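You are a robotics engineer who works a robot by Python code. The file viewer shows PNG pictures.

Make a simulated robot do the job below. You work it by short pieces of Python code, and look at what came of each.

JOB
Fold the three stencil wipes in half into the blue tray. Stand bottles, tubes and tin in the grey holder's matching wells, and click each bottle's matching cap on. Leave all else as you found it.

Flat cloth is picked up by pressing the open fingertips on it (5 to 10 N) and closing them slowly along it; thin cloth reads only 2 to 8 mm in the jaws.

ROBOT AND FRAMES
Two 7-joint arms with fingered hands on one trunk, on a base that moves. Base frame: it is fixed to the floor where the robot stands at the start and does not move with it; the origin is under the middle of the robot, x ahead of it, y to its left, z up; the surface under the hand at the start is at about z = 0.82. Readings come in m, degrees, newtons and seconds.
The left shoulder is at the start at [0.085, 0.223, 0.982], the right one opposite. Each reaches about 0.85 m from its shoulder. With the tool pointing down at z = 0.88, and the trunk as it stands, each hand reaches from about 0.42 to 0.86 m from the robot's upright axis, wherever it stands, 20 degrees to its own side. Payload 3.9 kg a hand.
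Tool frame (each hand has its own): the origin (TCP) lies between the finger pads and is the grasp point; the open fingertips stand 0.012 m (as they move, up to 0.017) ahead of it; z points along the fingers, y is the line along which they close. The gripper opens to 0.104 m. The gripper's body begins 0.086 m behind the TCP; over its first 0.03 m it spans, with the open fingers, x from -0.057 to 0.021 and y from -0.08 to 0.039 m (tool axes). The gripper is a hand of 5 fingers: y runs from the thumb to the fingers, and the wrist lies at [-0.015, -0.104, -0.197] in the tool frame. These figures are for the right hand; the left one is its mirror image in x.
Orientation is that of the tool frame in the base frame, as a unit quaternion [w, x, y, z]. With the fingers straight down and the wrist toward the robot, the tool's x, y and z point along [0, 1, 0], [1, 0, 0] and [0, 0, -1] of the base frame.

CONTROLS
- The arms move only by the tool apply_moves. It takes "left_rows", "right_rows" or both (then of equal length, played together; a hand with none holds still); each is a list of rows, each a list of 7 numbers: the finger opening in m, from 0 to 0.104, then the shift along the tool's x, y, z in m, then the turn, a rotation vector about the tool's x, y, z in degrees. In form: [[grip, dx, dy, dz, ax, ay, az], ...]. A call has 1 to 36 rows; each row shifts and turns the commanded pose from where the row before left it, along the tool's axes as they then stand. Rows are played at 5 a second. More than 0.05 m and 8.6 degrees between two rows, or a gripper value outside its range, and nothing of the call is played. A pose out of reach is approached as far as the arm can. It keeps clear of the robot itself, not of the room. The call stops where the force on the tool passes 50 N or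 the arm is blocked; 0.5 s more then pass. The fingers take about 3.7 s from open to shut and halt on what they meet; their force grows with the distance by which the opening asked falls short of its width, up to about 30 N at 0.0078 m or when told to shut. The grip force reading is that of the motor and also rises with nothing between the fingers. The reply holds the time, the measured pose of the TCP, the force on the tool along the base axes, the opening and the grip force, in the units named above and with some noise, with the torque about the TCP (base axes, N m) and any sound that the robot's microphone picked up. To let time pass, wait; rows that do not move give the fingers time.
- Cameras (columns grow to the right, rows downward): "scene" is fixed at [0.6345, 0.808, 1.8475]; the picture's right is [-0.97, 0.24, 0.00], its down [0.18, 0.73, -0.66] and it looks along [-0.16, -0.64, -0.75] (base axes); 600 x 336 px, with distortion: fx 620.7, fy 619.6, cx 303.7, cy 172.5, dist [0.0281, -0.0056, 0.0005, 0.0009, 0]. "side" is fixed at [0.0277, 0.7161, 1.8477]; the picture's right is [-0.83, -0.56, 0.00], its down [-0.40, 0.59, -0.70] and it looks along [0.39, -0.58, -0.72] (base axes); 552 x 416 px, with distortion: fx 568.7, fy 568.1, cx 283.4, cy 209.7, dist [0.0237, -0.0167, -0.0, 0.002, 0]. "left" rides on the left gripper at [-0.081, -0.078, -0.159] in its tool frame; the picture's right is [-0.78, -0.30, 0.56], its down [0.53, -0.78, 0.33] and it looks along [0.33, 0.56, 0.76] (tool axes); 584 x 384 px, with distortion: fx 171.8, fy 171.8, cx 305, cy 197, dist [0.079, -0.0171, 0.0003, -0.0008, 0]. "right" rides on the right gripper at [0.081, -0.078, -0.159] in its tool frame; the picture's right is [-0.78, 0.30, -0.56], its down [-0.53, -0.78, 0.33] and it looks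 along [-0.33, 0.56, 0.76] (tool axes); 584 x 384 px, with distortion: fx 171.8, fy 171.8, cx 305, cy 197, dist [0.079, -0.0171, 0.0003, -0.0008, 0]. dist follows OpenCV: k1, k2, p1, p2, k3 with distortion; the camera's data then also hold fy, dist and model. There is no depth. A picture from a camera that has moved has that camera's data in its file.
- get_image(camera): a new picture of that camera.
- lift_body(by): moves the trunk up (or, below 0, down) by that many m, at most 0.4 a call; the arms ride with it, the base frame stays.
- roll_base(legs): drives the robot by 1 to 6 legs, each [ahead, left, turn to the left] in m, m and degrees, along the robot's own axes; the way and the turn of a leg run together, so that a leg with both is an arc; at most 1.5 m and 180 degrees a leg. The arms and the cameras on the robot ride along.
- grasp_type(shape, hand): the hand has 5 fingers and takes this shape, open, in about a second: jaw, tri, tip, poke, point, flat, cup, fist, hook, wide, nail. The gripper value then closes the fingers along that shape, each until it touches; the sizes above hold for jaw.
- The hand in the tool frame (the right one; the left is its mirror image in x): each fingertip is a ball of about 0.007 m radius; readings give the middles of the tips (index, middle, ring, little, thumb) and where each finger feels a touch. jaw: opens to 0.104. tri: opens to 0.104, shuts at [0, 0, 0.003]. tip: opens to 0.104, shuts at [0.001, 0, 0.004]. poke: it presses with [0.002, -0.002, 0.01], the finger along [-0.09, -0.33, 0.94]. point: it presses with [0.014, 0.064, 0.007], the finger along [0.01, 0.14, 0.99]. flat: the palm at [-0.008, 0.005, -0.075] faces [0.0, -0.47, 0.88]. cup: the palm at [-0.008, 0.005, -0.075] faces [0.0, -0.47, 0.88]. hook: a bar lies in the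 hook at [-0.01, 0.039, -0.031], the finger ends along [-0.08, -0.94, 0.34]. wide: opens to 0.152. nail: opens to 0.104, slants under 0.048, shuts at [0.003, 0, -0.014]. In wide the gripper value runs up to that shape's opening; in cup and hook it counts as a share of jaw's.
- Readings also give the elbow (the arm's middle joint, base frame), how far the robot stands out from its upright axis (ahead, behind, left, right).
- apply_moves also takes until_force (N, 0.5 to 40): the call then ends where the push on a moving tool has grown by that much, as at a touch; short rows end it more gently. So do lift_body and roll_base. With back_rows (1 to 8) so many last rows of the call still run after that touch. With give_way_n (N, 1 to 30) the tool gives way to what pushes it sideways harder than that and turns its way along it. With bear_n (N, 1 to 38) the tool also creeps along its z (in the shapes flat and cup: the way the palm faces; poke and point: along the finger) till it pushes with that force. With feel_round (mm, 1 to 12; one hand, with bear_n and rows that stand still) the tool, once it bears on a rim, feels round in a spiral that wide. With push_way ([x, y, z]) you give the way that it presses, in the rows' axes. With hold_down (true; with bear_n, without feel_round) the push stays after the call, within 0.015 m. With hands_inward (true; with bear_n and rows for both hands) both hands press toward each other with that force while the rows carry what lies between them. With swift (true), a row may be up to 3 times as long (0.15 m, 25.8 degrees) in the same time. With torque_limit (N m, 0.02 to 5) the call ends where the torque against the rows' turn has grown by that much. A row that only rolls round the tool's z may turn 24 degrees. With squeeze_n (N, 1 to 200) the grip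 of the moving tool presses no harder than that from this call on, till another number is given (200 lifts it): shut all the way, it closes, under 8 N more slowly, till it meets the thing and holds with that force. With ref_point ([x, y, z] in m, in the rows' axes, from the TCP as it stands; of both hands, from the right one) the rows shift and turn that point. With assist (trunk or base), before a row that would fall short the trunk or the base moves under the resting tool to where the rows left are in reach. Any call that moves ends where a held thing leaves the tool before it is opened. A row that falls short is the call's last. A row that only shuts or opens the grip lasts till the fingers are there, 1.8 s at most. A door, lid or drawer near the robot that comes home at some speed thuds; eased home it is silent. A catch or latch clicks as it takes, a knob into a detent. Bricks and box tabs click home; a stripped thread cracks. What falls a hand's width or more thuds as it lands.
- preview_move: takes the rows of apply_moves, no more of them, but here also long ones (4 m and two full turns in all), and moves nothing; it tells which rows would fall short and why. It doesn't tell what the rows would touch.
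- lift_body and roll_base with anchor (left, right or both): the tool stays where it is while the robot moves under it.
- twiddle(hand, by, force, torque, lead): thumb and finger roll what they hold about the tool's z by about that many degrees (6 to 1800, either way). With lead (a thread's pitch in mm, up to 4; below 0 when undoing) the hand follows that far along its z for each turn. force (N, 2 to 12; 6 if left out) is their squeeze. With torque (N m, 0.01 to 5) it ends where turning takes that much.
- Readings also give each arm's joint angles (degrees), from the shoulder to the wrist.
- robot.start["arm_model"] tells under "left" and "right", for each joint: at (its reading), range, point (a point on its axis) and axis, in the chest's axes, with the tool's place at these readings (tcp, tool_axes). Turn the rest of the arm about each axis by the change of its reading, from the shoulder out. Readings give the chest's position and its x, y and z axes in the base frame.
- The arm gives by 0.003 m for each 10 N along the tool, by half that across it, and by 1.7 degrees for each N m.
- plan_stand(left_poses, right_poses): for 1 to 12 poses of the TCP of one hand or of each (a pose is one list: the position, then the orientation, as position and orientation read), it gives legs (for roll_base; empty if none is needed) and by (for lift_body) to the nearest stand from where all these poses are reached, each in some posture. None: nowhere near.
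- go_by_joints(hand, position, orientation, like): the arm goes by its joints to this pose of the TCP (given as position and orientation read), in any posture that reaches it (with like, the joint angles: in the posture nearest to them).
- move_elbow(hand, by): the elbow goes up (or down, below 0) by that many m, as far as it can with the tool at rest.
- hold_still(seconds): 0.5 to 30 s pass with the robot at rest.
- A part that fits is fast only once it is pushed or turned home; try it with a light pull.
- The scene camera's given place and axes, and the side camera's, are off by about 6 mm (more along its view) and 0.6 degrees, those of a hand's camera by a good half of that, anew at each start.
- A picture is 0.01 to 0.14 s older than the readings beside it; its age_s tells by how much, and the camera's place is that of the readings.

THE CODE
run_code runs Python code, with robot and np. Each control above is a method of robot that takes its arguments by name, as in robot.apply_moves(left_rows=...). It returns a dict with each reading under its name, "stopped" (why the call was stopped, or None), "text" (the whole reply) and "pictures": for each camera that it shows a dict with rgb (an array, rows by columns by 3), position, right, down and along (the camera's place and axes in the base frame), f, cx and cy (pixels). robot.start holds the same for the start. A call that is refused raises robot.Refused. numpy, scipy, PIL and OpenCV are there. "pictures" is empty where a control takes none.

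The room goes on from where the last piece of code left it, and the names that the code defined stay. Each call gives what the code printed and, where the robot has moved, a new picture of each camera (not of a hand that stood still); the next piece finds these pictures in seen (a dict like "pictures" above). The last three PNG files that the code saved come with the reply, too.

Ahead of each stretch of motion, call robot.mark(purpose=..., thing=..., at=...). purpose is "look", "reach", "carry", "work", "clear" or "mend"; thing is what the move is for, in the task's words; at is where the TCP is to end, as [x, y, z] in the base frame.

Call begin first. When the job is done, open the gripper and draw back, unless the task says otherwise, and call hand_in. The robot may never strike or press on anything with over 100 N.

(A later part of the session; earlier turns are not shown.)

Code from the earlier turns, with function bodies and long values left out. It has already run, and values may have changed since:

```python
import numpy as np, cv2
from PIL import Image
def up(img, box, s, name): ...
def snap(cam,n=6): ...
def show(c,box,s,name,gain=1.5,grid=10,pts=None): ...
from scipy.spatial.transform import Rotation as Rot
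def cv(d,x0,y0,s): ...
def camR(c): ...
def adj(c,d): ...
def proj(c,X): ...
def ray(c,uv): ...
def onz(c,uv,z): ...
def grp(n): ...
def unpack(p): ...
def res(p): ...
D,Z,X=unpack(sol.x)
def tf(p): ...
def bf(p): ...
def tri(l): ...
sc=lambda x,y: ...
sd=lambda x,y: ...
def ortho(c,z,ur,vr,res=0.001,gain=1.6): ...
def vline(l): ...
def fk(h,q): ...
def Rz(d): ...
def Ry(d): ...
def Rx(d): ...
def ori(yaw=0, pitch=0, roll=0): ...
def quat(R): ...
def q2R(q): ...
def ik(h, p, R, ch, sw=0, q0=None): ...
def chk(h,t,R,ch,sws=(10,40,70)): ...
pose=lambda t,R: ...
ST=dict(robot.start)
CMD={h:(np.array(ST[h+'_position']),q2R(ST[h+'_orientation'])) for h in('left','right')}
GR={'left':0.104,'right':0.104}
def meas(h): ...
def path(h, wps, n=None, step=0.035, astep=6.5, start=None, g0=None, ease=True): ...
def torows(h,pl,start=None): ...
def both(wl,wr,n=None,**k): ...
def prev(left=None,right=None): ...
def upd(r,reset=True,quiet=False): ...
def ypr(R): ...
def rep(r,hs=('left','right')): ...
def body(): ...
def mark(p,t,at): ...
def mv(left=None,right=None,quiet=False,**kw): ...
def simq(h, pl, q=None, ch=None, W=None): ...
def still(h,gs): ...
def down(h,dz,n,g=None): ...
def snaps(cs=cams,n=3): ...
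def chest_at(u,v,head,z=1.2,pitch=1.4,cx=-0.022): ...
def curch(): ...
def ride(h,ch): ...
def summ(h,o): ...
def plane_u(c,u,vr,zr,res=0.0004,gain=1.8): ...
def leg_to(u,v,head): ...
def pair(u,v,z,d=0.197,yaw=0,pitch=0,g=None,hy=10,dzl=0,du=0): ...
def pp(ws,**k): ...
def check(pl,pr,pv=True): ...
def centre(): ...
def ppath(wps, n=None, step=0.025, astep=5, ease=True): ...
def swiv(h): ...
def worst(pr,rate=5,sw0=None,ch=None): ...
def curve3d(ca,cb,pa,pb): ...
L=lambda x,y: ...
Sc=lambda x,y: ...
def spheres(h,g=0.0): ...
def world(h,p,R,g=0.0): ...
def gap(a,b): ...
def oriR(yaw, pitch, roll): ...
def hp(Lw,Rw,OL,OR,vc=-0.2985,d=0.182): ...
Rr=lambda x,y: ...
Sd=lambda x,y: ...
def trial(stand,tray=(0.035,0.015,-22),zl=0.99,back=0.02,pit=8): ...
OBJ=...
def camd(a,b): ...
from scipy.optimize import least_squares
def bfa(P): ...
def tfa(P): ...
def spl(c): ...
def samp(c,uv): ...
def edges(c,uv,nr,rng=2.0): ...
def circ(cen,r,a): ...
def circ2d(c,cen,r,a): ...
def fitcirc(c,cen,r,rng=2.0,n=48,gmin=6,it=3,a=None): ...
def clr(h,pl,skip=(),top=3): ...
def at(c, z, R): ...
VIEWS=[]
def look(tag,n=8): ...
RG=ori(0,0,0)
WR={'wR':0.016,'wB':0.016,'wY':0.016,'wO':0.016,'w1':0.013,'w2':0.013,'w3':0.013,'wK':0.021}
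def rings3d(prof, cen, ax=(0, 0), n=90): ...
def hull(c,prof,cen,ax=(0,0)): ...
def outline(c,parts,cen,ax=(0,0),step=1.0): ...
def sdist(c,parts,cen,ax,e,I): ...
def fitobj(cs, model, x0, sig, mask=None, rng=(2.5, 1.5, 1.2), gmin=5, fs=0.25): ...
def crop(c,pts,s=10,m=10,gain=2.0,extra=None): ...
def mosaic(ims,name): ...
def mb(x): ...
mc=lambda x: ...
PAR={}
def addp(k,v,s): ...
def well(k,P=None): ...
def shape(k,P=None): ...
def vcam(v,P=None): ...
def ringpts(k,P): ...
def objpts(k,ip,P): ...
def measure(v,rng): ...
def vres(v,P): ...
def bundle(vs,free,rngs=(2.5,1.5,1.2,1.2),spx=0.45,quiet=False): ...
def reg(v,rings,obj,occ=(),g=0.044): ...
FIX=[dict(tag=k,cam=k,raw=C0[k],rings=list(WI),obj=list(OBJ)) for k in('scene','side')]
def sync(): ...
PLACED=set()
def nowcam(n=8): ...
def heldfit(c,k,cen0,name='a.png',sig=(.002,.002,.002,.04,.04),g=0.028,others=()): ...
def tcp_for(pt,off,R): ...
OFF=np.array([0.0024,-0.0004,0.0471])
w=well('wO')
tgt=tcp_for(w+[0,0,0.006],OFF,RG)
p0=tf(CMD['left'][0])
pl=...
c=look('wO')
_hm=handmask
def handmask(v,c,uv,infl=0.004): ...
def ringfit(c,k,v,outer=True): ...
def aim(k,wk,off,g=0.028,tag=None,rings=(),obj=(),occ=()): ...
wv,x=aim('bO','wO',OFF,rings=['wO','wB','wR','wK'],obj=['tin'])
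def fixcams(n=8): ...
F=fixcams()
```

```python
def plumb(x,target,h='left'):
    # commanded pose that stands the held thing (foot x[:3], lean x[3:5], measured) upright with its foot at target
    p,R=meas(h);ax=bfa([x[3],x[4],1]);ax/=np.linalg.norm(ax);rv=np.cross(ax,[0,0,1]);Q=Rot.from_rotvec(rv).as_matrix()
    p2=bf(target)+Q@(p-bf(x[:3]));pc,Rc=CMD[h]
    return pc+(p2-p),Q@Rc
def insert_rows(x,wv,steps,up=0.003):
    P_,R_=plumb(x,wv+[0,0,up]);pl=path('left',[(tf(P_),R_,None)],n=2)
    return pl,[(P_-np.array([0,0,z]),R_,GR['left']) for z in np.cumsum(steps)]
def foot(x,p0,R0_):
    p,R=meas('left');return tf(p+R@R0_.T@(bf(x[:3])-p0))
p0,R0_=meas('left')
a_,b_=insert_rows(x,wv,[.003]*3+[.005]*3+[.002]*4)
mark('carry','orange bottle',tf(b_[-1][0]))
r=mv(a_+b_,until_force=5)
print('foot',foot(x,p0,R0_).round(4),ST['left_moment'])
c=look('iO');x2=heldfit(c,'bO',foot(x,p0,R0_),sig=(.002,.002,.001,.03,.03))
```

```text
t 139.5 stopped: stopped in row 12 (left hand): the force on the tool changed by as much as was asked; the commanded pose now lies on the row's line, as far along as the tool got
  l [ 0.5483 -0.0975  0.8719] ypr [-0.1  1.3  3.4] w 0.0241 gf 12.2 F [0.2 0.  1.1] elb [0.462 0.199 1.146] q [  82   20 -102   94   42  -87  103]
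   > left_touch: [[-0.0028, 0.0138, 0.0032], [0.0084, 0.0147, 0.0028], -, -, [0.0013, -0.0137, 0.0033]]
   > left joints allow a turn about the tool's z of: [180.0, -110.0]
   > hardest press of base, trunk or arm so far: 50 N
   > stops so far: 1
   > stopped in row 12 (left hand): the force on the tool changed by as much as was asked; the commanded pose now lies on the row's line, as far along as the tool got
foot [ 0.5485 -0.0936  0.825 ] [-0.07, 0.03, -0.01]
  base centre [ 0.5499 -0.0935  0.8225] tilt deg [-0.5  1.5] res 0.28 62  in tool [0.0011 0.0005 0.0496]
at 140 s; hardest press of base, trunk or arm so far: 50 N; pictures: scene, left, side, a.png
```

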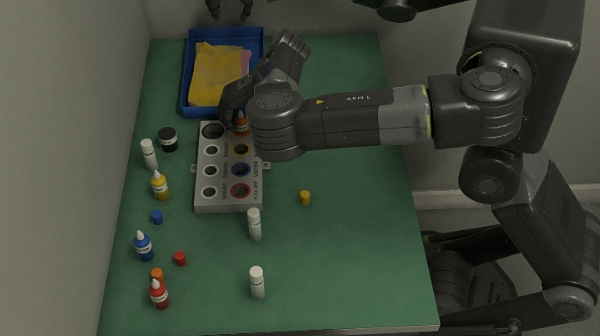

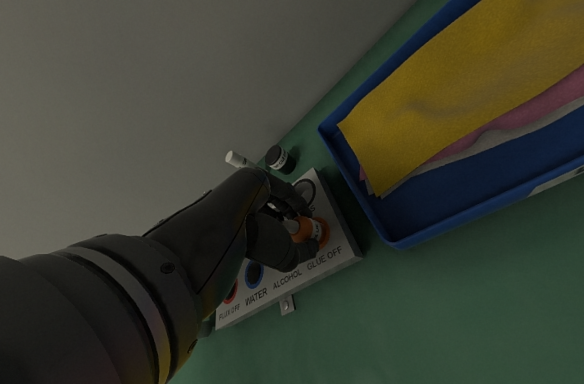

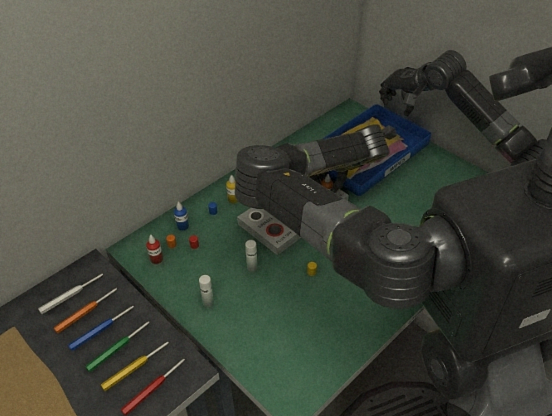

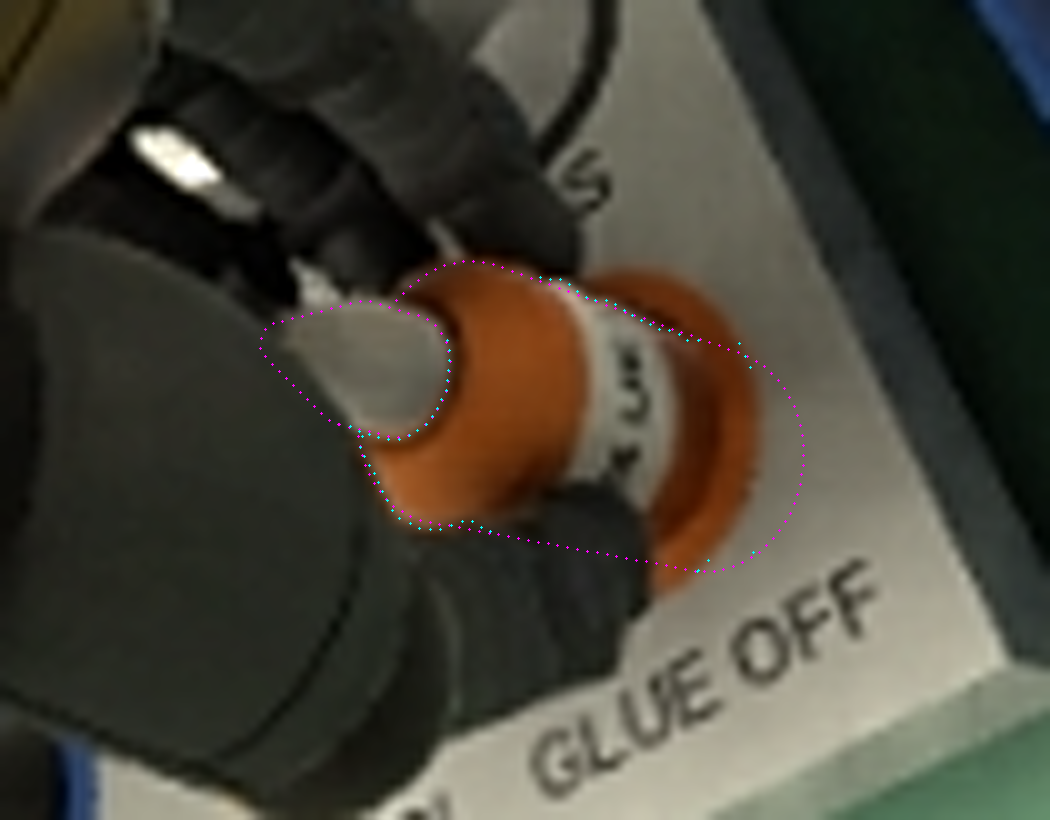

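```python
ZF=0.8245
def placed(k,wk,h):
    PLACED.add(k);w=well(wk);OBJ[k]=((w[0],w[1]),OBJ[k][1],ZF+h)
def hop(tgt,R,g,zup,zover=None,via=None):
    p0=tf(CMD['left'][0]);R0_=CMD['left'][1];zover=zover or zup;d=np.r_[tgt[:2]-p0[:2],0];L=np.linalg.norm(d);d/=L
    w=[(np.r_[p0[:2],zup-0.012],R0_,None),(np.r_[p0[:2],zup+0.008]+d*min(0.025,L/3),None,g),(np.r_[tgt[:2],zover+0.008]-d*min(0.025,L/3),R,g),(np.r_[tgt[:2],zover-0.012],R,g),(tgt,R,g)]
    return path('left',w,step=0.036)
placed('bO','wO',0.085);sync()
mark('clear','orange bottle',tf(CMD['left'][0])+[0,0,0.06])
r=mv(still('left',[0.044]),quiet=True)
tgt=at(PAR['bY'],0.868,RG)
pl=hop(tgt,RG,0.046,0.93);print(np.array([tf(x[0]) for x in pl]).round(3));check(pl,None);print(clr('left',pl,top=5))
```

```text
[[ 0.548 -0.097  0.896]
 [ 0.548 -0.097  0.918]
 [ 0.564 -0.081  0.938]
 [ 0.588 -0.058  0.938]
 [ 0.618 -0.028  0.938]
 [ 0.65   0.004  0.938]
 [ 0.679  0.033  0.938]
 [ 0.703  0.057  0.937]
 [ 0.716  0.07   0.915]
 [ 0.716  0.07   0.892]
 [ 0.716  0.07   0.868]]
    left err 0.000 margin [ 82  44  47  46 112  25  70] elbow v 0.201..0.333 z>1.15 end [ 81  43 -99  79  48 -59  76] [0.45 0.33 1.15]
PREVIEW every row is in reach
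left fingertips at the last pose, as now bent (base frame): [[0.743, -0.082, 0.864], [0.746, -0.064, 0.865], [0.75, -0.049, 0.867], [0.755, -0.035, 0.88], [0.686, -0.064, 0.865]]
{'bY': 0.0071, 'bO': 0.0104, 'wall': 0.0304, 'cB': 0.0353, 'T3': 0.0405}
at 141 s; hardest press of base, trunk or arm so far: 50 N; pictures: scene, left, side
```

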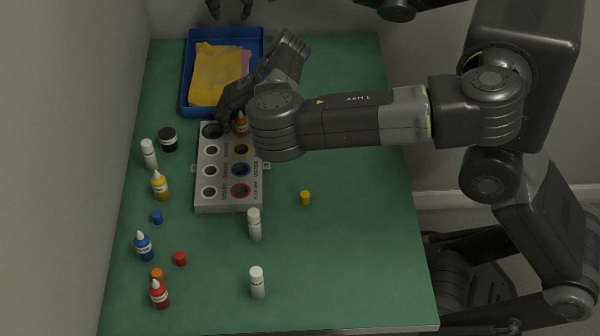

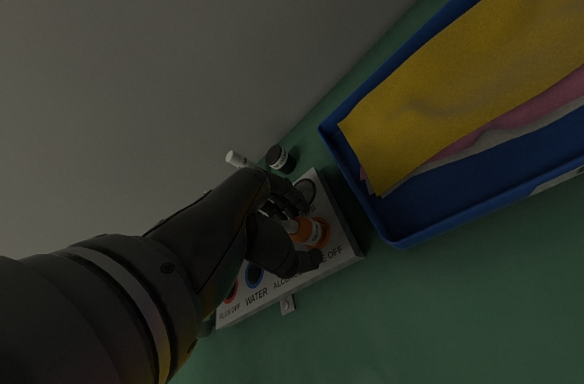

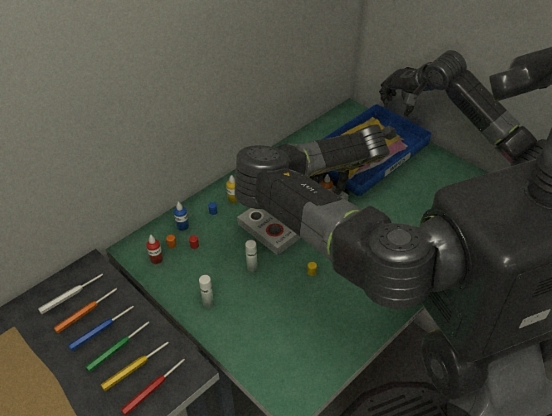

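```python
def hop(tgt,R,g,zup,zover=None,g0=None):
    p0=tf(CMD['left'][0]);zover=zover or zup;d=np.r_[tgt[:2]-p0[:2],0];L=np.linalg.norm(d);d/=L
    w=[(np.r_[p0[:2],max(zup-0.012,p0[2]+0.005)],CMD['left'][1],g0),(np.r_[p0[:2],zup+0.008]+d*min(0.025,L/3),None,None),(np.r_[tgt[:2],zover+0.01]-d*min(0.025,L/3),R,g),(np.r_[tgt[:2],zover-0.008],R,g)]
    a=path('left',w,step=0.037,ease=False);dz=zover-0.008-tgt[2];n=max(2,int(np.ceil(dz/0.02)))
    t=np.arange(1,n+1)/n;t=0.6*t+0.4*(1-(1-t)**2)
    return a+[(bf(tgt+[0,0,dz*(1-s)]),R,g) for s in t]
pl=hop(tgt,RG,0.046,0.93);print(np.array([tf(x[0]) for x in pl]).round(3));print(clr('left',pl,top=5))
mark('reach','yellow bottle',tgt)
r=mv(pl)
def pregrip(k,tag,rings,obj,occ=(),g=0.044):
    look(tag);v=reg(VIEWS[-1],rings,obj,occ,g=g)
    bundle(VIEWS[:2]+[x for x in VIEWS[2:] if 'obs' in x or x is v]+FIX,list(PAR),rngs=(2,1.2),quiet=True);sync()
    c=adj(v['raw'],PAR['dL']);return heldfit(c,k,(*PAR[k],PAR['zt'][0]),sig=(.002,.002,.0001,.002,.002),g=g)
x=pregrip('bY','gY',['wY','w3','wK','w2'],['bY','T3','tin'])
```

```text
[[ 0.548 -0.097  0.907]
 [ 0.557 -0.088  0.933]
 [ 0.579 -0.067  0.939]
 [ 0.602 -0.044  0.939]
 [ 0.626 -0.02   0.94 ]
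 [ 0.651  0.005  0.94 ]
 [ 0.675  0.029  0.94 ]
 [ 0.697  0.051  0.94 ]
 [ 0.716  0.07   0.922]
 [ 0.716  0.07   0.899]
 [ 0.716  0.07   0.881]
 [ 0.716  0.07   0.868]]
{'bY': 0.0071, 'bO': 0.0147, 'wall': 0.0304, 'cB': 0.0353, 'T3': 0.0421}
t 143.8 stopped: None
  l [0.7162 0.0711 0.8675] ypr [ 0.1  0.1 -0.2] w 0.0451 gf 0.1 F [-0.1  0.2  0. ] elb [0.449 0.329 1.155] q [ 81  43 -99  80  47 -59  77]
   > left joints allow a turn about the tool's z of: [40.0, -80.0]
   > hardest press of base, trunk or arm so far: 50 N
   > stops so far: 1
{'tray': (0.105, 296), 'hO': (0.14, 756), 'gO': (0.157, 639), 'wO': (0.106, 112), 'gY': (0.147, 361), 'scene': (0.112, 998), 'side': (0.154, 814)}
  base centre [0.716  0.0723 0.8205] tilt deg [-0.  0.] res 0.14 109  in tool [ 0.0014 -0.0003  0.047 ]
at 144 s; hardest press of base, trunk or arm so far: 50 N; pictures: scene, left, side, a.png
```

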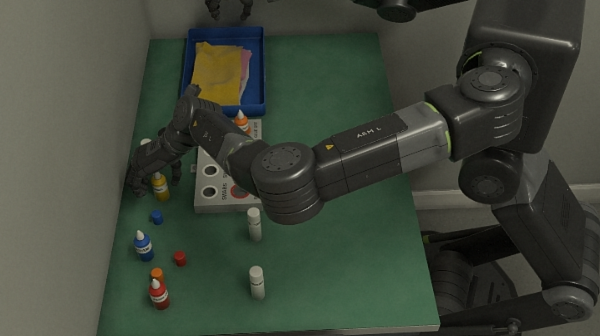

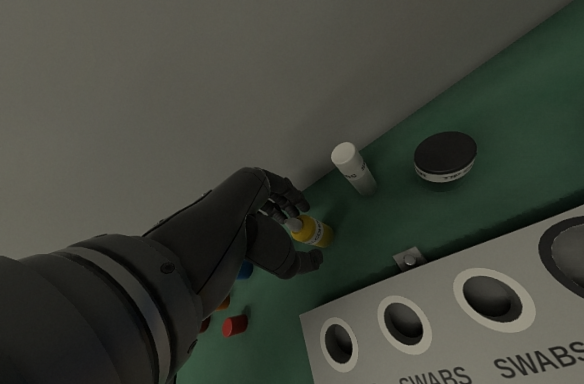

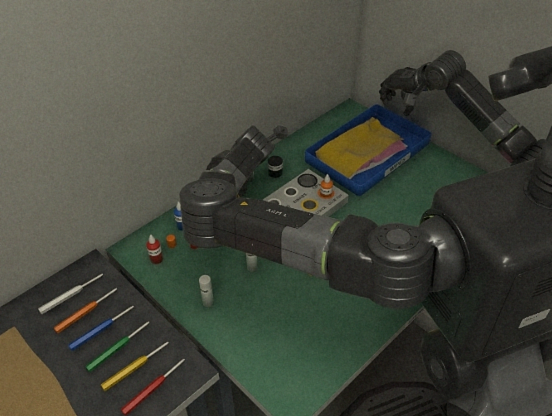

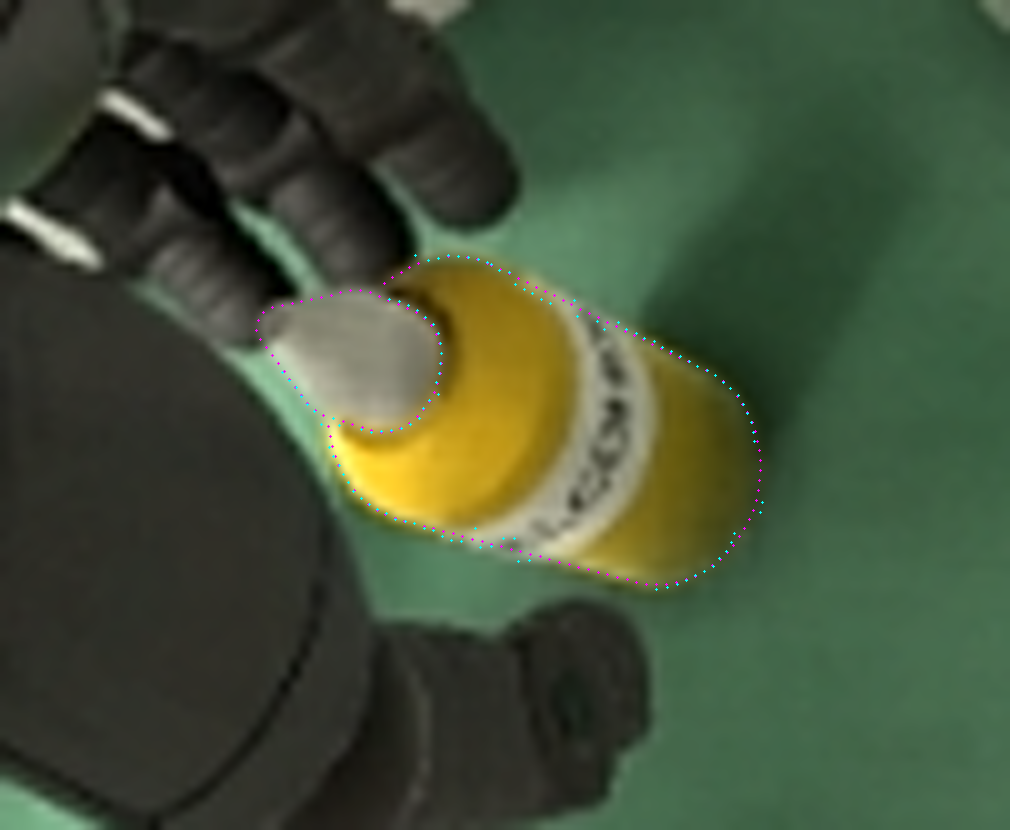

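```python
def grip(k,g,gm,**kw):
    r=mv(still('left',[g]),squeeze_n=kw.get('sq',12),quiet=True);print(' w',ST['left_gripper_width'],'f',ST['left_gripper_force'],[l for l in r['text'].split('\n') if 'left_touch' in l or 'sound' in l.lower()])
    c=nowcam();return heldfit(c,k,(*PAR[k],PAR['zt'][0]),name='g.png',sig=(.002,.002,.0003,.04,.04),g=gm)
def carry(x,target,zfoot,k,via=None,extra=(0,0)):
    # from the pick to the hover pose, the held thing's foot kept at zfoot on the way
    x=x.copy();x[3:5]+=np.radians(extra)
    P_,R_=plumb(x,target);tg=tf(P_);p0=tf(CMD['left'][0]);zc=p0[2]+zfoot-x[2];d=np.r_[tg[:2]-p0[:2],0];L=np.linalg.norm(d);d/=L
    w=[(np.r_[p0[:2],zc-0.015]+d*0.002,CMD['left'][1],None),(np.r_[p0[:2],zc]+d*min(0.03,L/3),None,None)]
    if via is not None: w+=[(np.r_[q,zc],None,None) for q in via];d=np.r_[tg[:2]-via[-1],0];d/=np.linalg.norm(d)
    w+=[(np.r_[tg[:2],max(zc-0.003,tg[2]+0.01)]-d*min(0.025,L/3),R_,None),(tg,R_,None)]
    pl=path('left',w,step=0.038);p,R=meas('left');off=R.T@(bf(x[:3])-p)
    ft=np.array([tf(a+b@off) for a,b,g in pl]);dm={}
    for j,(c_,r_,zt_) in OBJ.items():
        if j!=k:
            dr=np.linalg.norm(ft[:,:2]-np.array(c_),axis=1)-r_-OBJ[k][1];dz=ft[:,2]-zt_;dm[j]=round(float(np.where((dr>0)&(dz>0),np.hypot(dr,dz),np.maximum(dr,dz)).min()),3)
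    print(' held clear',dict(sorted(dm.items(),key=lambda a:a[1])[:3]),'hand clear',clr('left',pl,skip=[k]),'other hand',round(min(gap(a,CMD['right']) for a in pl),3));summ('left',simq('left',pl))
    return pl,off,min(min(dm.values()),min(clr('left',pl,skip=[k]).values()))
x=grip('bY',0.018,0.028)
pl,OFF,cl=carry(x,well('wY')+[-0.0004,-0.0004,0.006],0.872,'bY',extra=(0.4,1.0))
if cl>0.006 and ST['left_gripper_force']>8:
    mark('carry','yellow bottle',tf(pl[-1][0])-[0,0,0.028]);r=mv(pl)
    c=look('wY');wv,x=aim('bY','wY',OFF,rings=['wY','wR','wK','w3'],obj=['tin'])
```

```text
w 0.0229 f 11.7 ['left_touch: [[-0.0046, 0.0149, 0.0043], [0.0082, 0.0143, 0.0043], -, -, [0.0008, -0.0133, 0.003]]']
  base centre [0.7142 0.071  0.825 ] tilt deg [-0.3 -0.6] res 0.13 83  in tool [-0.0001 -0.002   0.0422]
 held clear {'bO': 0.028, 'cB': 0.043, 'T3': 0.055} hand clear {'bO': 0.0339, 'wall': 0.0383, 'cB': 0.0469} other hand 0.1
    left err 0.000 margin [ 85  56  48  38 114  30  70] elbow v 0.275..0.333 z>1.16 end [ 83  33 -99 106  42 -85 102] [0.46 0.27 1.16]
t 146.9 stopped: None
  l [ 0.5506 -0.0339  0.8956] ypr [0.1 0.5 0.2] w 0.0229 gf 12.5 F [0.3 0.4 0. ] elb [0.462 0.277 1.157] q [ 83  34 -99 107  42 -86 103]
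   > left_touch: [[-0.0047, 0.0153, 0.0041], [0.0086, 0.0136, 0.0044], -, -, [0.0011, -0.0147, 0.0026]]
   > left joints allow a turn about the tool's z of: [70.0, -90.0]
   > hardest press of base, trunk or arm so far: 50 N
   > stops so far: 1
Traceback (most recent call last):
  File "code96", line 18, in aim
    bundle(VIEWS+FIX,list(PAR),rngs=(2,1.2),quiet=True);print(' dL',PAR['dL'].round(4),'hold',PAR['hold'].round(4),'zt',PAR['zt'].round(4),'e',PAR['e'+v['tag']].round(4))
    ~~~~~~^^^^^^^^^^^^^^^^^^^^^^^^^^^^^^^^^^^^^^^^^^^^^
  File "code92", line 66, in bundle
    for v in vs: measure(v,rg)
                 ~~~~~~~^^^^^^
  File "code92", line 33, in measure
    spl(v['raw']);c=vcam(v);obs=[]
                    ~~~~^^^
  File "code92", line 19, in vcam
    if v['cam']!='left': return adj(v['raw'],P['d'+v['cam']])
       ~^^^^^^^
KeyError: 'cam'
at 147 s; hardest press of base, trunk or arm so far: 50 N; pictures: scene, left, side, g.png
```

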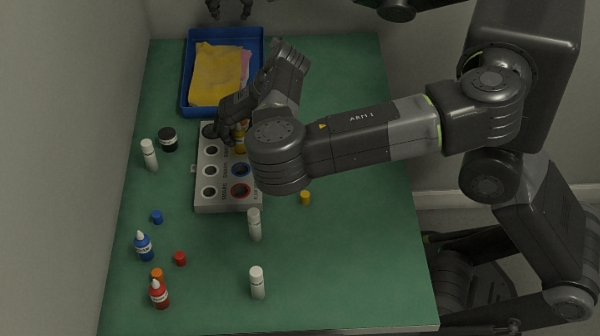

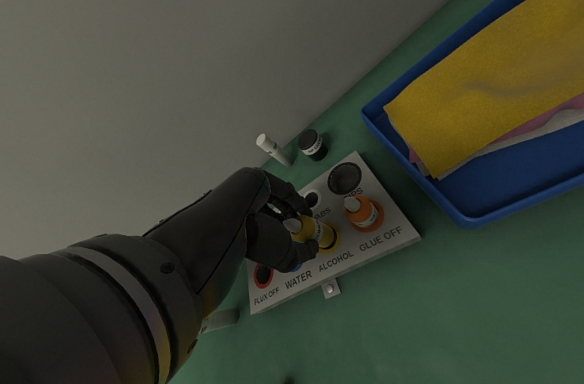

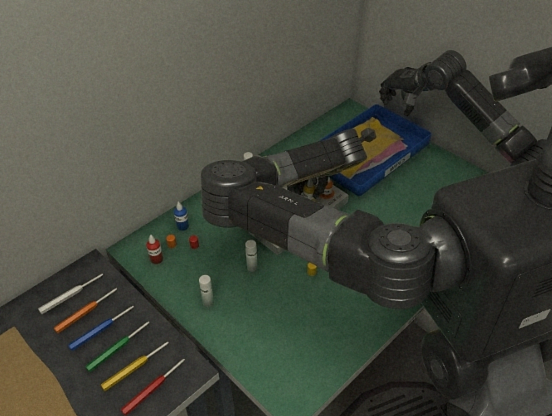

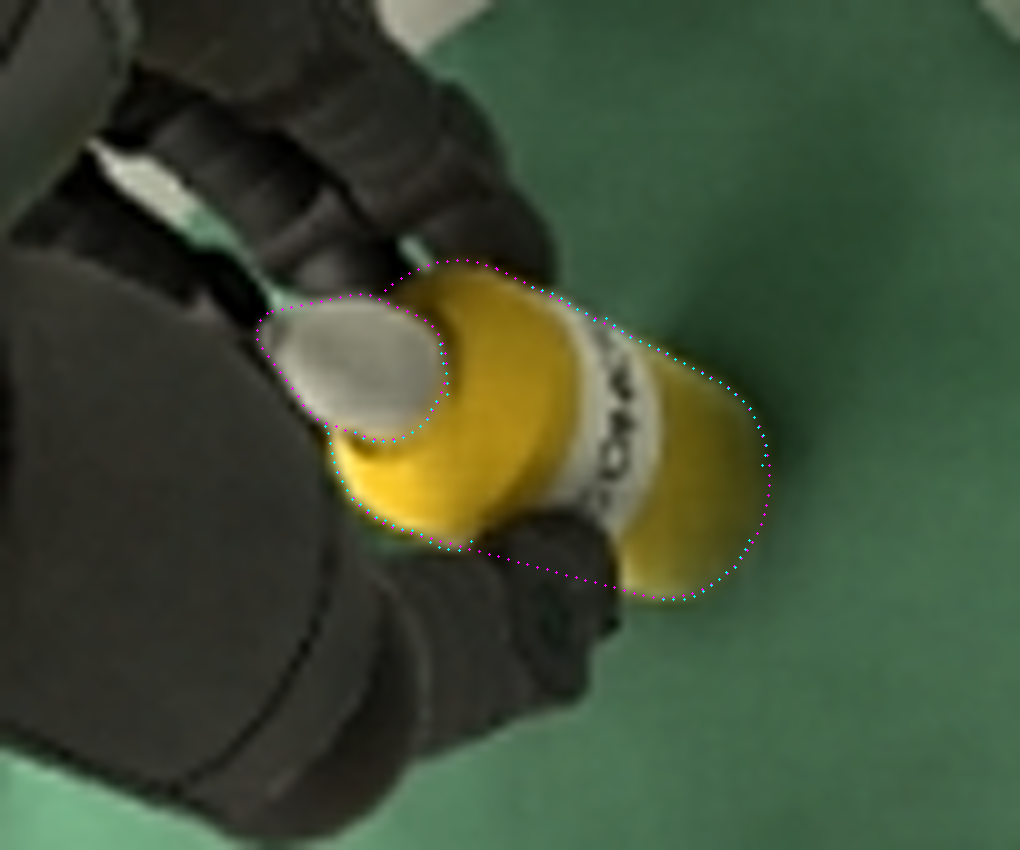

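```python
def fitobj(cs,model,x0,sig,mask=None,rng=(2.5,1.5,1.2),gmin=5,fs=0.25,spx=0.45):
    x=np.array(x0,float);x0=x.copy();sig=np.array(sig,float);n=len(x)
    for rg in rng:
        E=[]
        for k,c in enumerate(cs):
            p,nr,I=outline(c,*model(x));e,g=edges(c,p,nr,rg);m=g>gmin
            if mask is not None: m&=mask(k,c,p)
            E.append((e[m],I[m]))
        f=lambda y:np.concatenate([sdist(c,*model(y),e,I) for c,(e,I) in zip(cs,E)])
        for it in range(4):
            r0=f(x);J=np.stack([(f(x+np.eye(n)[i]*sig[i]*0.02)-f(x-np.eye(n)[i]*sig[i]*0.02))/(sig[i]*0.04) for i in range(n)],1)
            w=1/(1+(r0/(fs*rg/1.2))**2)/spx**2;A=J.T@(J*w[:,None])+np.diag(1/sig**2);x=x-np.linalg.solve(A,J.T@(w*r0)+(x-x0)/sig**2)
    return x,float(np.median(abs(f(x)))),E
def RV(): return [v for v in VIEWS if 'cam' in v]+FIX
def aim(k,wk,off,g=0.028,rings=(),obj=(),occ=()):
    v=VIEWS[-1];p,R=v['p'],v['R'];cen=tf(p+R@off);v['held']=(k,cen)
    reg(v,rings,obj,occ,g=g)
    bundle(RV(),list(PAR),rngs=(2,1.2),quiet=True);print(' dL',PAR['dL'].round(4),'hold',PAR['hold'].round(4),'zt',PAR['zt'].round(4),'e',PAR['e'+v['tag']].round(4))
    c=adj(v['raw'],PAR['dL'])
    wv,e,n,ee=ringfit(c,wk,v);print(' ring seen',wv.round(4),e,n,'model',well(wk).round(4))
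    x=heldfit(c,k,cen,sig=(.002,.002,.0003,.03,.03),g=g)
    print(' ring - base',(wv[:2]-x[:2]).round(4),'height',round(x[2]-wv[2],4))
    return wv,x
def pregrip(k,tag,rings,obj,occ=(),g=0.044):
    look(tag);v=reg(VIEWS[-1],rings,obj,occ,g=g)
    bundle(RV(),list(PAR),rngs=(2,1.2),quiet=True);sync()
    c=adj(v['raw'],PAR['dL']);return heldfit(c,k,(*PAR[k],PAR['zt'][0]),sig=(.002,.002,.0001,.002,.002),g=g)
OFF=np.array([0.002,0,0.047])
wv,x=aim('bY','wY',OFF,rings=['wY','wR','wK'],obj=['tin','T3'])
F=fixcams()
mosaic([crop(F[k],outline(F[k],shape('bY'),x[:3],x[3:])[0],s=16,m=8,gain=2.6) for k in F],'b.png')
```

```text
{'tray': (0.105, 296), 'hO': (0.141, 757), 'gO': (0.158, 634), 'wO': (0.109, 113), 'gY': (0.146, 361), 'wY': (0.14, 199), 'scene': (0.111, 997), 'side': (0.155, 815)}
 dL [ 0.0004  0.0015 -0.0059  0.0079  0.003  -0.0065] hold [ 0.5816 -0.003   0.0034  0.8469] zt [0.8204] e [ 0.0004  0.0002  0.0003  0.0002  0.0004 -0.0001]
 ring seen [ 0.5486 -0.0335  0.8469] 0.16 41 model [ 0.5492 -0.033   0.8469]
  base centre [ 0.5506 -0.0326  0.8487] tilt deg [-0.4  0.6] res 0.18 87  in tool [ 0.0011 -0.0004  0.0469]
 ring - base [-0.002  -0.0009] height 0.0018
at 147 s; hardest press of base, trunk or arm so far: 50 N; pictures: a.png, b.png
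```

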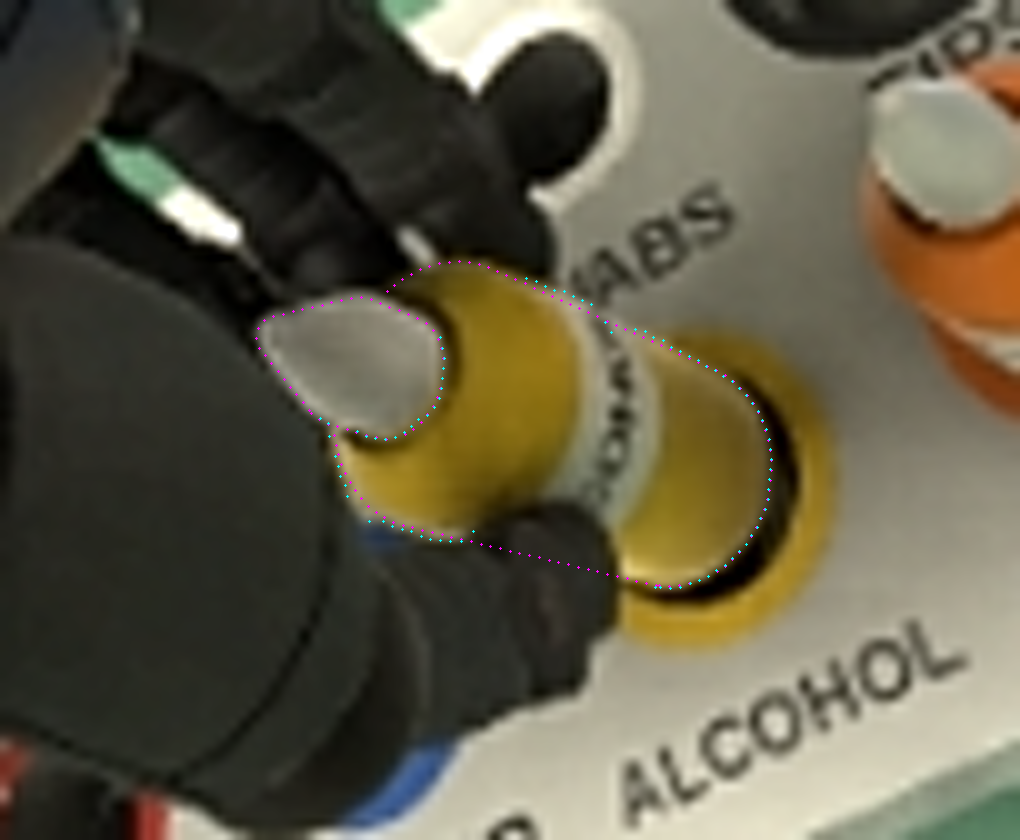

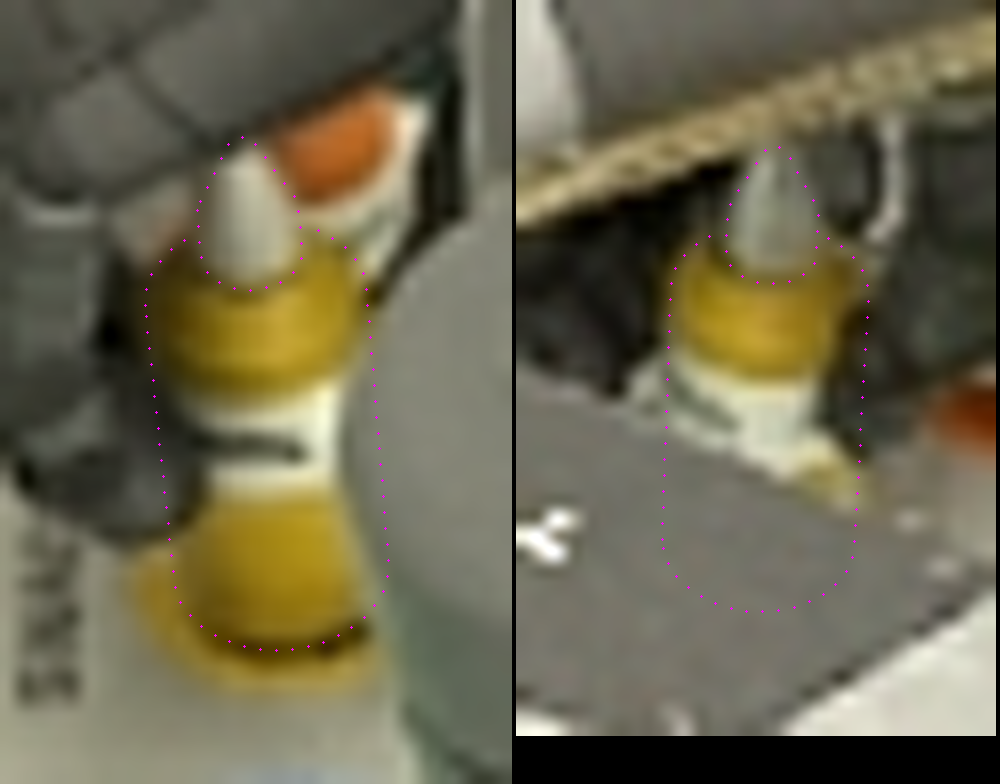

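```python
XG=np.array([0.0014,0,0])
def insert(k,x,wv,thing,up=0.003,f=5):
    p0,R0_=meas('left');up=min(up,x[2]-wv[2]);tot=wv[2]+up-ZF+0.004
    st=[.002,.003,.003];rest=tot-0.008-0.008;n=int(np.ceil(rest/0.005));st+=[rest/n]*n+[.002]*4
    a_,b_=insert_rows(x,wv,st,up=up)
    mark('carry',thing,tf(b_[-1][0])+[0,0,0.004])
    r=mv(a_+b_,until_force=f);ft=foot(x,p0,R0_);print('FOOT',ft.round(4));return ft
ft=insert('bY',x,wv,'yellow bottle')
```

```text
t 150.1 stopped: stopped in row 12 (left hand): the force on the tool changed by as much as was asked; the commanded pose now lies on the row's line, as far along as the tool got
  l [ 0.5488 -0.0355  0.8715] ypr [ 0.1 -0.2  0.8] w 0.0233 gf 12.0 F [-0.2  0.5  1.4] elb [0.46  0.271 1.143] q [  80   33 -100  105   40  -85  103]
   > left_touch: [[-0.0054, 0.0143, 0.0041], [0.0087, 0.0147, 0.004], -, -, [0.0009, -0.0142, 0.0018]]
   > left joints allow a turn about the tool's z of: [70.0, -100.0]
   > hardest press of base, trunk or arm so far: 50 N
   > stops so far: 1
   > stopped in row 12 (left hand): the force on the tool changed by as much as was asked; the commanded pose now lies on the row's line, as far along as the tool got
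FOOT [ 0.5482 -0.0337  0.8246]
at 150 s; hardest press of base, trunk or arm so far: 50 N; pictures: scene, left, side
```

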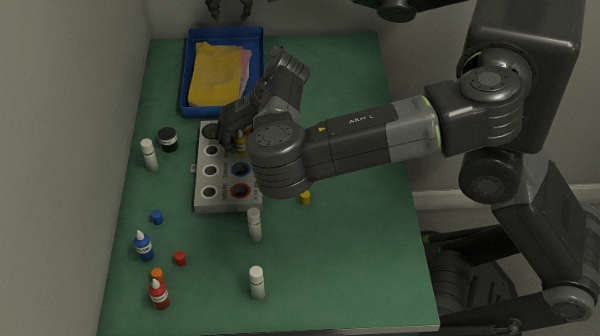

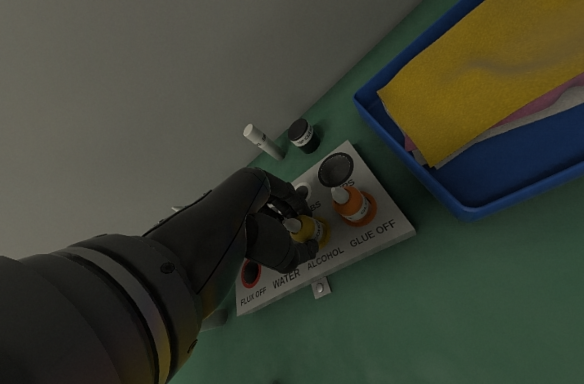

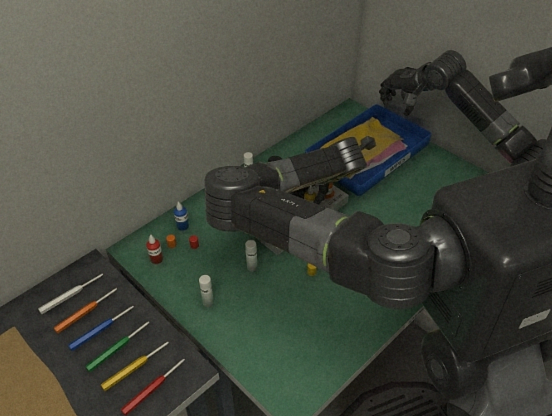

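```python
placed('bY','wY',0.085)
v=[v for v in VIEWS if v['tag']=='gY'][0];c=vcam(v)
Image.fromarray(ortho(c,0.8204,(0.74,0.86),(-0.15,0.12),0.0003,2.4)).save('a.png')
Image.fromarray(ortho(F['scene'],0.8204,(0.72,0.88),(-0.1,0.55),0.0006,1.8)).save('b.png')
tgt=at(PAR['bB'],0.868,RG)
pl=hop(tgt,RG,0.046,0.93,g0=0.044);GR_=GR['left'];print(clr('left',[(a,b,0.044) for a,b,g in pl],top=5));summ('left',simq('left',pl))
```

```text
{'bB': 0.006, 'bY': 0.0145, 'wall': 0.0151, 'cR': 0.0298, 'cO': 0.0412}
    left err 0.000 margin [ 83  56  49  35 107  27  71] elbow v 0.274..0.427 z>1.16 end [ 80  61 -98  81  53 -48  62] [0.41 0.42 1.16]
at 150 s; hardest press of base, trunk or arm so far: 50 N; pictures: a.png, b.png
```

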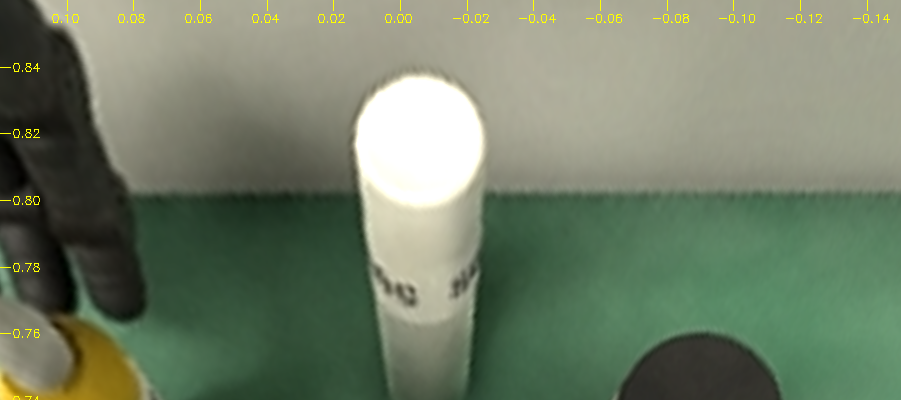

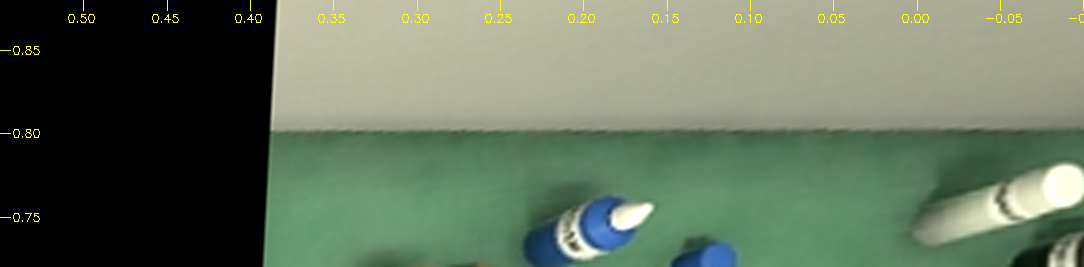

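```python
def release_and_reach(prev_thing,gopen,k,thing,z,g,R=None,zup=0.93,zover=None,minc=0.004):
    R=RG if R is None else R
    tgt=at(PAR[k],z,R);g_=GR['left'];GR['left']=gopen
    pl=hop(tgt,R,g,zup,zover);GR['left']=g_;cl=clr('left',pl,top=4);print(' clear',cl);summ('left',simq('left',pl))
    assert min(cl.values())>minc
    mark('clear',prev_thing,tf(CMD['left'][0]))
    mv(still('left',[gopen]),quiet=True)
    mark('reach',thing,tgt);return mv(pl)
r=release_and_reach('yellow bottle',0.044,'bB','blue bottle',0.868,0.044)
x=pregrip('bB','gB',['w1','w2','w3'],['bB','T3','cB','tin'])
```

```text
clear {'bB': 0.006, 'bY': 0.0145, 'wall': 0.0151, 'cR': 0.0298}
    left err 0.000 margin [ 83  56  49  35 107  27  71] elbow v 0.274..0.427 z>1.16 end [ 80  61 -98  81  53 -48  62] [0.41 0.42 1.16]
t 155.5 stopped: None
  l [0.7312 0.2214 0.868 ] ypr [0.1 0.1 0.2] w 0.044 gf 0.1 F [-0.   0.2 -0.2] elb [0.405 0.42  1.163] q [ 80  61 -98  82  52 -49  62]
   > left joints allow a turn about the tool's z of: [30.0, -100.0]
   > hardest press of base, trunk or arm so far: 50 N
   > stops so far: 1
{'tray': (0.106, 298), 'hO': (0.139, 757), 'gO': (0.161, 638), 'wO': (0.105, 112), 'gY': (0.146, 362), 'wY': (0.143, 199), 'gB': (0.143, 191), 'scene': (0.113, 1001), 'side': (0.153, 815)}
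  base centre [0.7321 0.2225 0.8205] tilt deg [ 0. -0.] res 0.14 113  in tool [0.0009 0.0007 0.0476]
at 156 s; hardest press of base, trunk or arm so far: 50 N; pictures: scene, left, side, a.png
```

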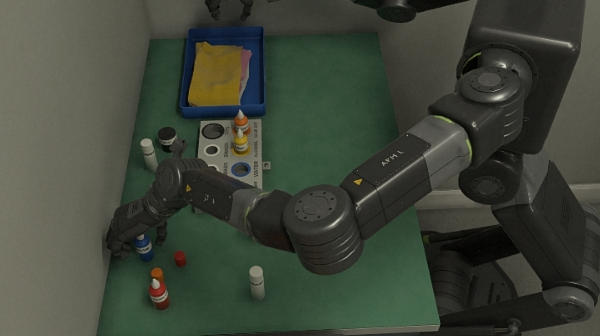

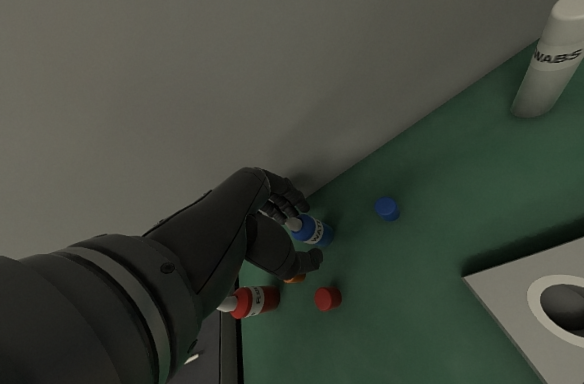

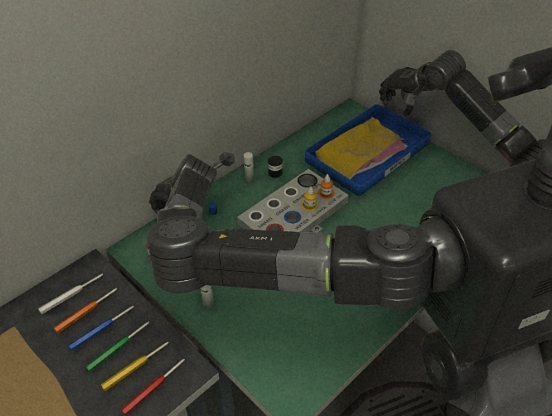

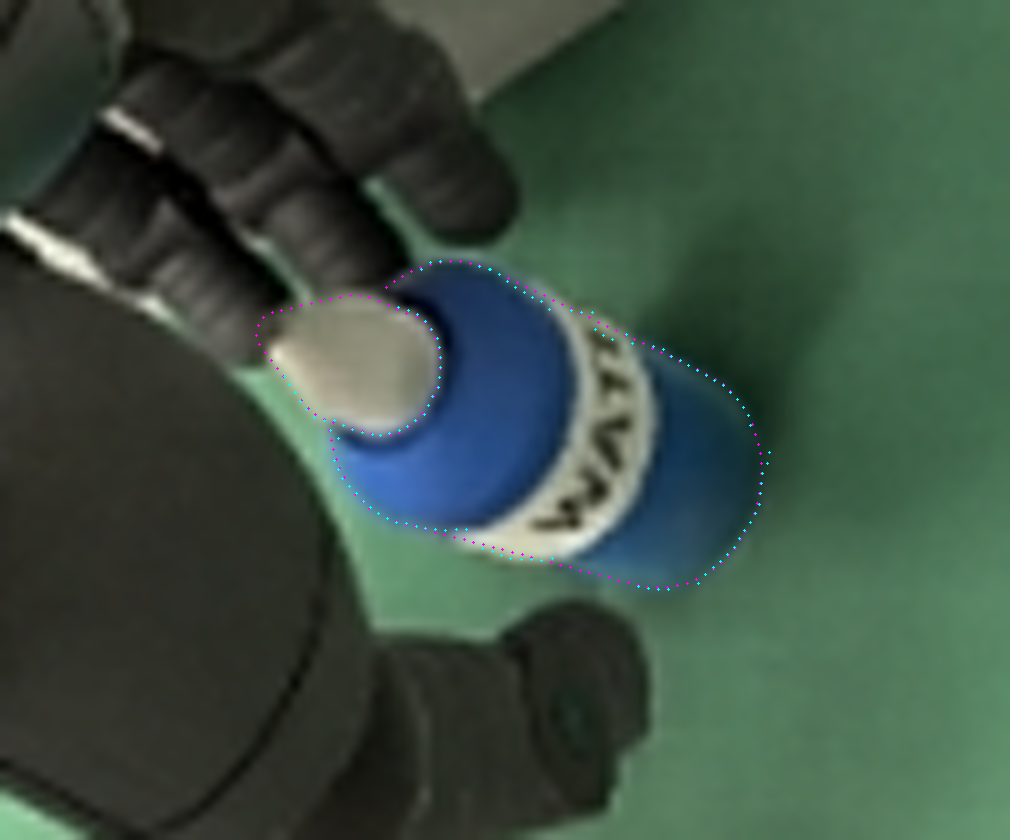

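```python
x=grip('bB',0.018,0.028)
pl,OFF,cl=carry(x,well('wB')+[-0.0005,-0.0005,0.005],0.872,'bB',extra=(0.2,0.6))
if cl>0.006 and ST['left_gripper_force']>8 and abs(x[2]-0.8204)<0.001:
    mark('carry','blue bottle',tf(pl[-1][0])-[0,0,0.028]);r=mv(pl)
    c=look('wB');wv,x=aim('bB','wB',OFF,rings=['wB','wK','w3'],obj=['tin','T3'])
```

```text
w 0.0248 f 12.2 ['left_touch: [[-0.0041, 0.0148, 0.0039], [0.0095, 0.0147, 0.0041], -, -, [0.0007, -0.0131, 0.0013]]']
  base centre [0.7316 0.2224 0.8205] tilt deg [0.5 1.7] res 0.12 76  in tool [0.0014 0.     0.0474]
 held clear {'bY': 0.029, 'cB': 0.035, 'cO': 0.037} hand clear {'wall': 0.0221, 'bY': 0.0323, 'cR': 0.0535} other hand 0.152
    left err 0.000 margin [ 85  66  49  30 109  28  73] elbow v 0.327..0.427 z>1.15 end [ 81  43 -98 114  40 -87  99] [0.45 0.33 1.15]
t 159.7 stopped: None
  l [0.5486 0.0225 0.8994] ypr [-0.2  0.7  2.3] w 0.0241 gf 12.1 F [-0.2  0.3 -0.5] elb [0.45  0.327 1.158] q [ 82  43 -99 114  40 -87 100]
   > left_touch: [[-0.0042, 0.0152, 0.0036], [0.0076, 0.0137, 0.0034], -, -, [-0.0009, -0.013, 0.0028]]
   > left joints allow a turn about the tool's z of: [240.0, -90.0]
   > hardest press of base, trunk or arm so far: 50 N
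   > stops so far: 1
{'tray': (0.106, 297), 'hO': (0.144, 755), 'gO': (0.163, 637), 'wO': (0.106, 112), 'gY': (0.148, 362), 'wY': (0.141, 199), 'gB': (0.148, 191), 'wB': (0.109, 282), 'scene': (0.112, 1001), 'side': (0.153, 809)}
 dL [ 0.0004  0.0016 -0.006   0.0078  0.0026 -0.0065] hold [ 0.5815 -0.0029  0.0035  0.8469] zt [0.8204] e [ 0.0003  0.0001  0.0002 -0.0001  0.0007  0.0006]
 ring seen [0.5487 0.0266 0.8469] 0.05 40 model [0.549  0.0269 0.8469]
  base centre [0.5487 0.025  0.8522] tilt deg [-0.4 -0.2] res 0.14 86  in tool [ 0.0006 -0.0004  0.0473]
 ring - base [0.0001 0.0017] height 0.0053
at 160 s; hardest press of base, trunk or arm so far: 50 N; pictures: scene, left, side, g.png, a.png
```

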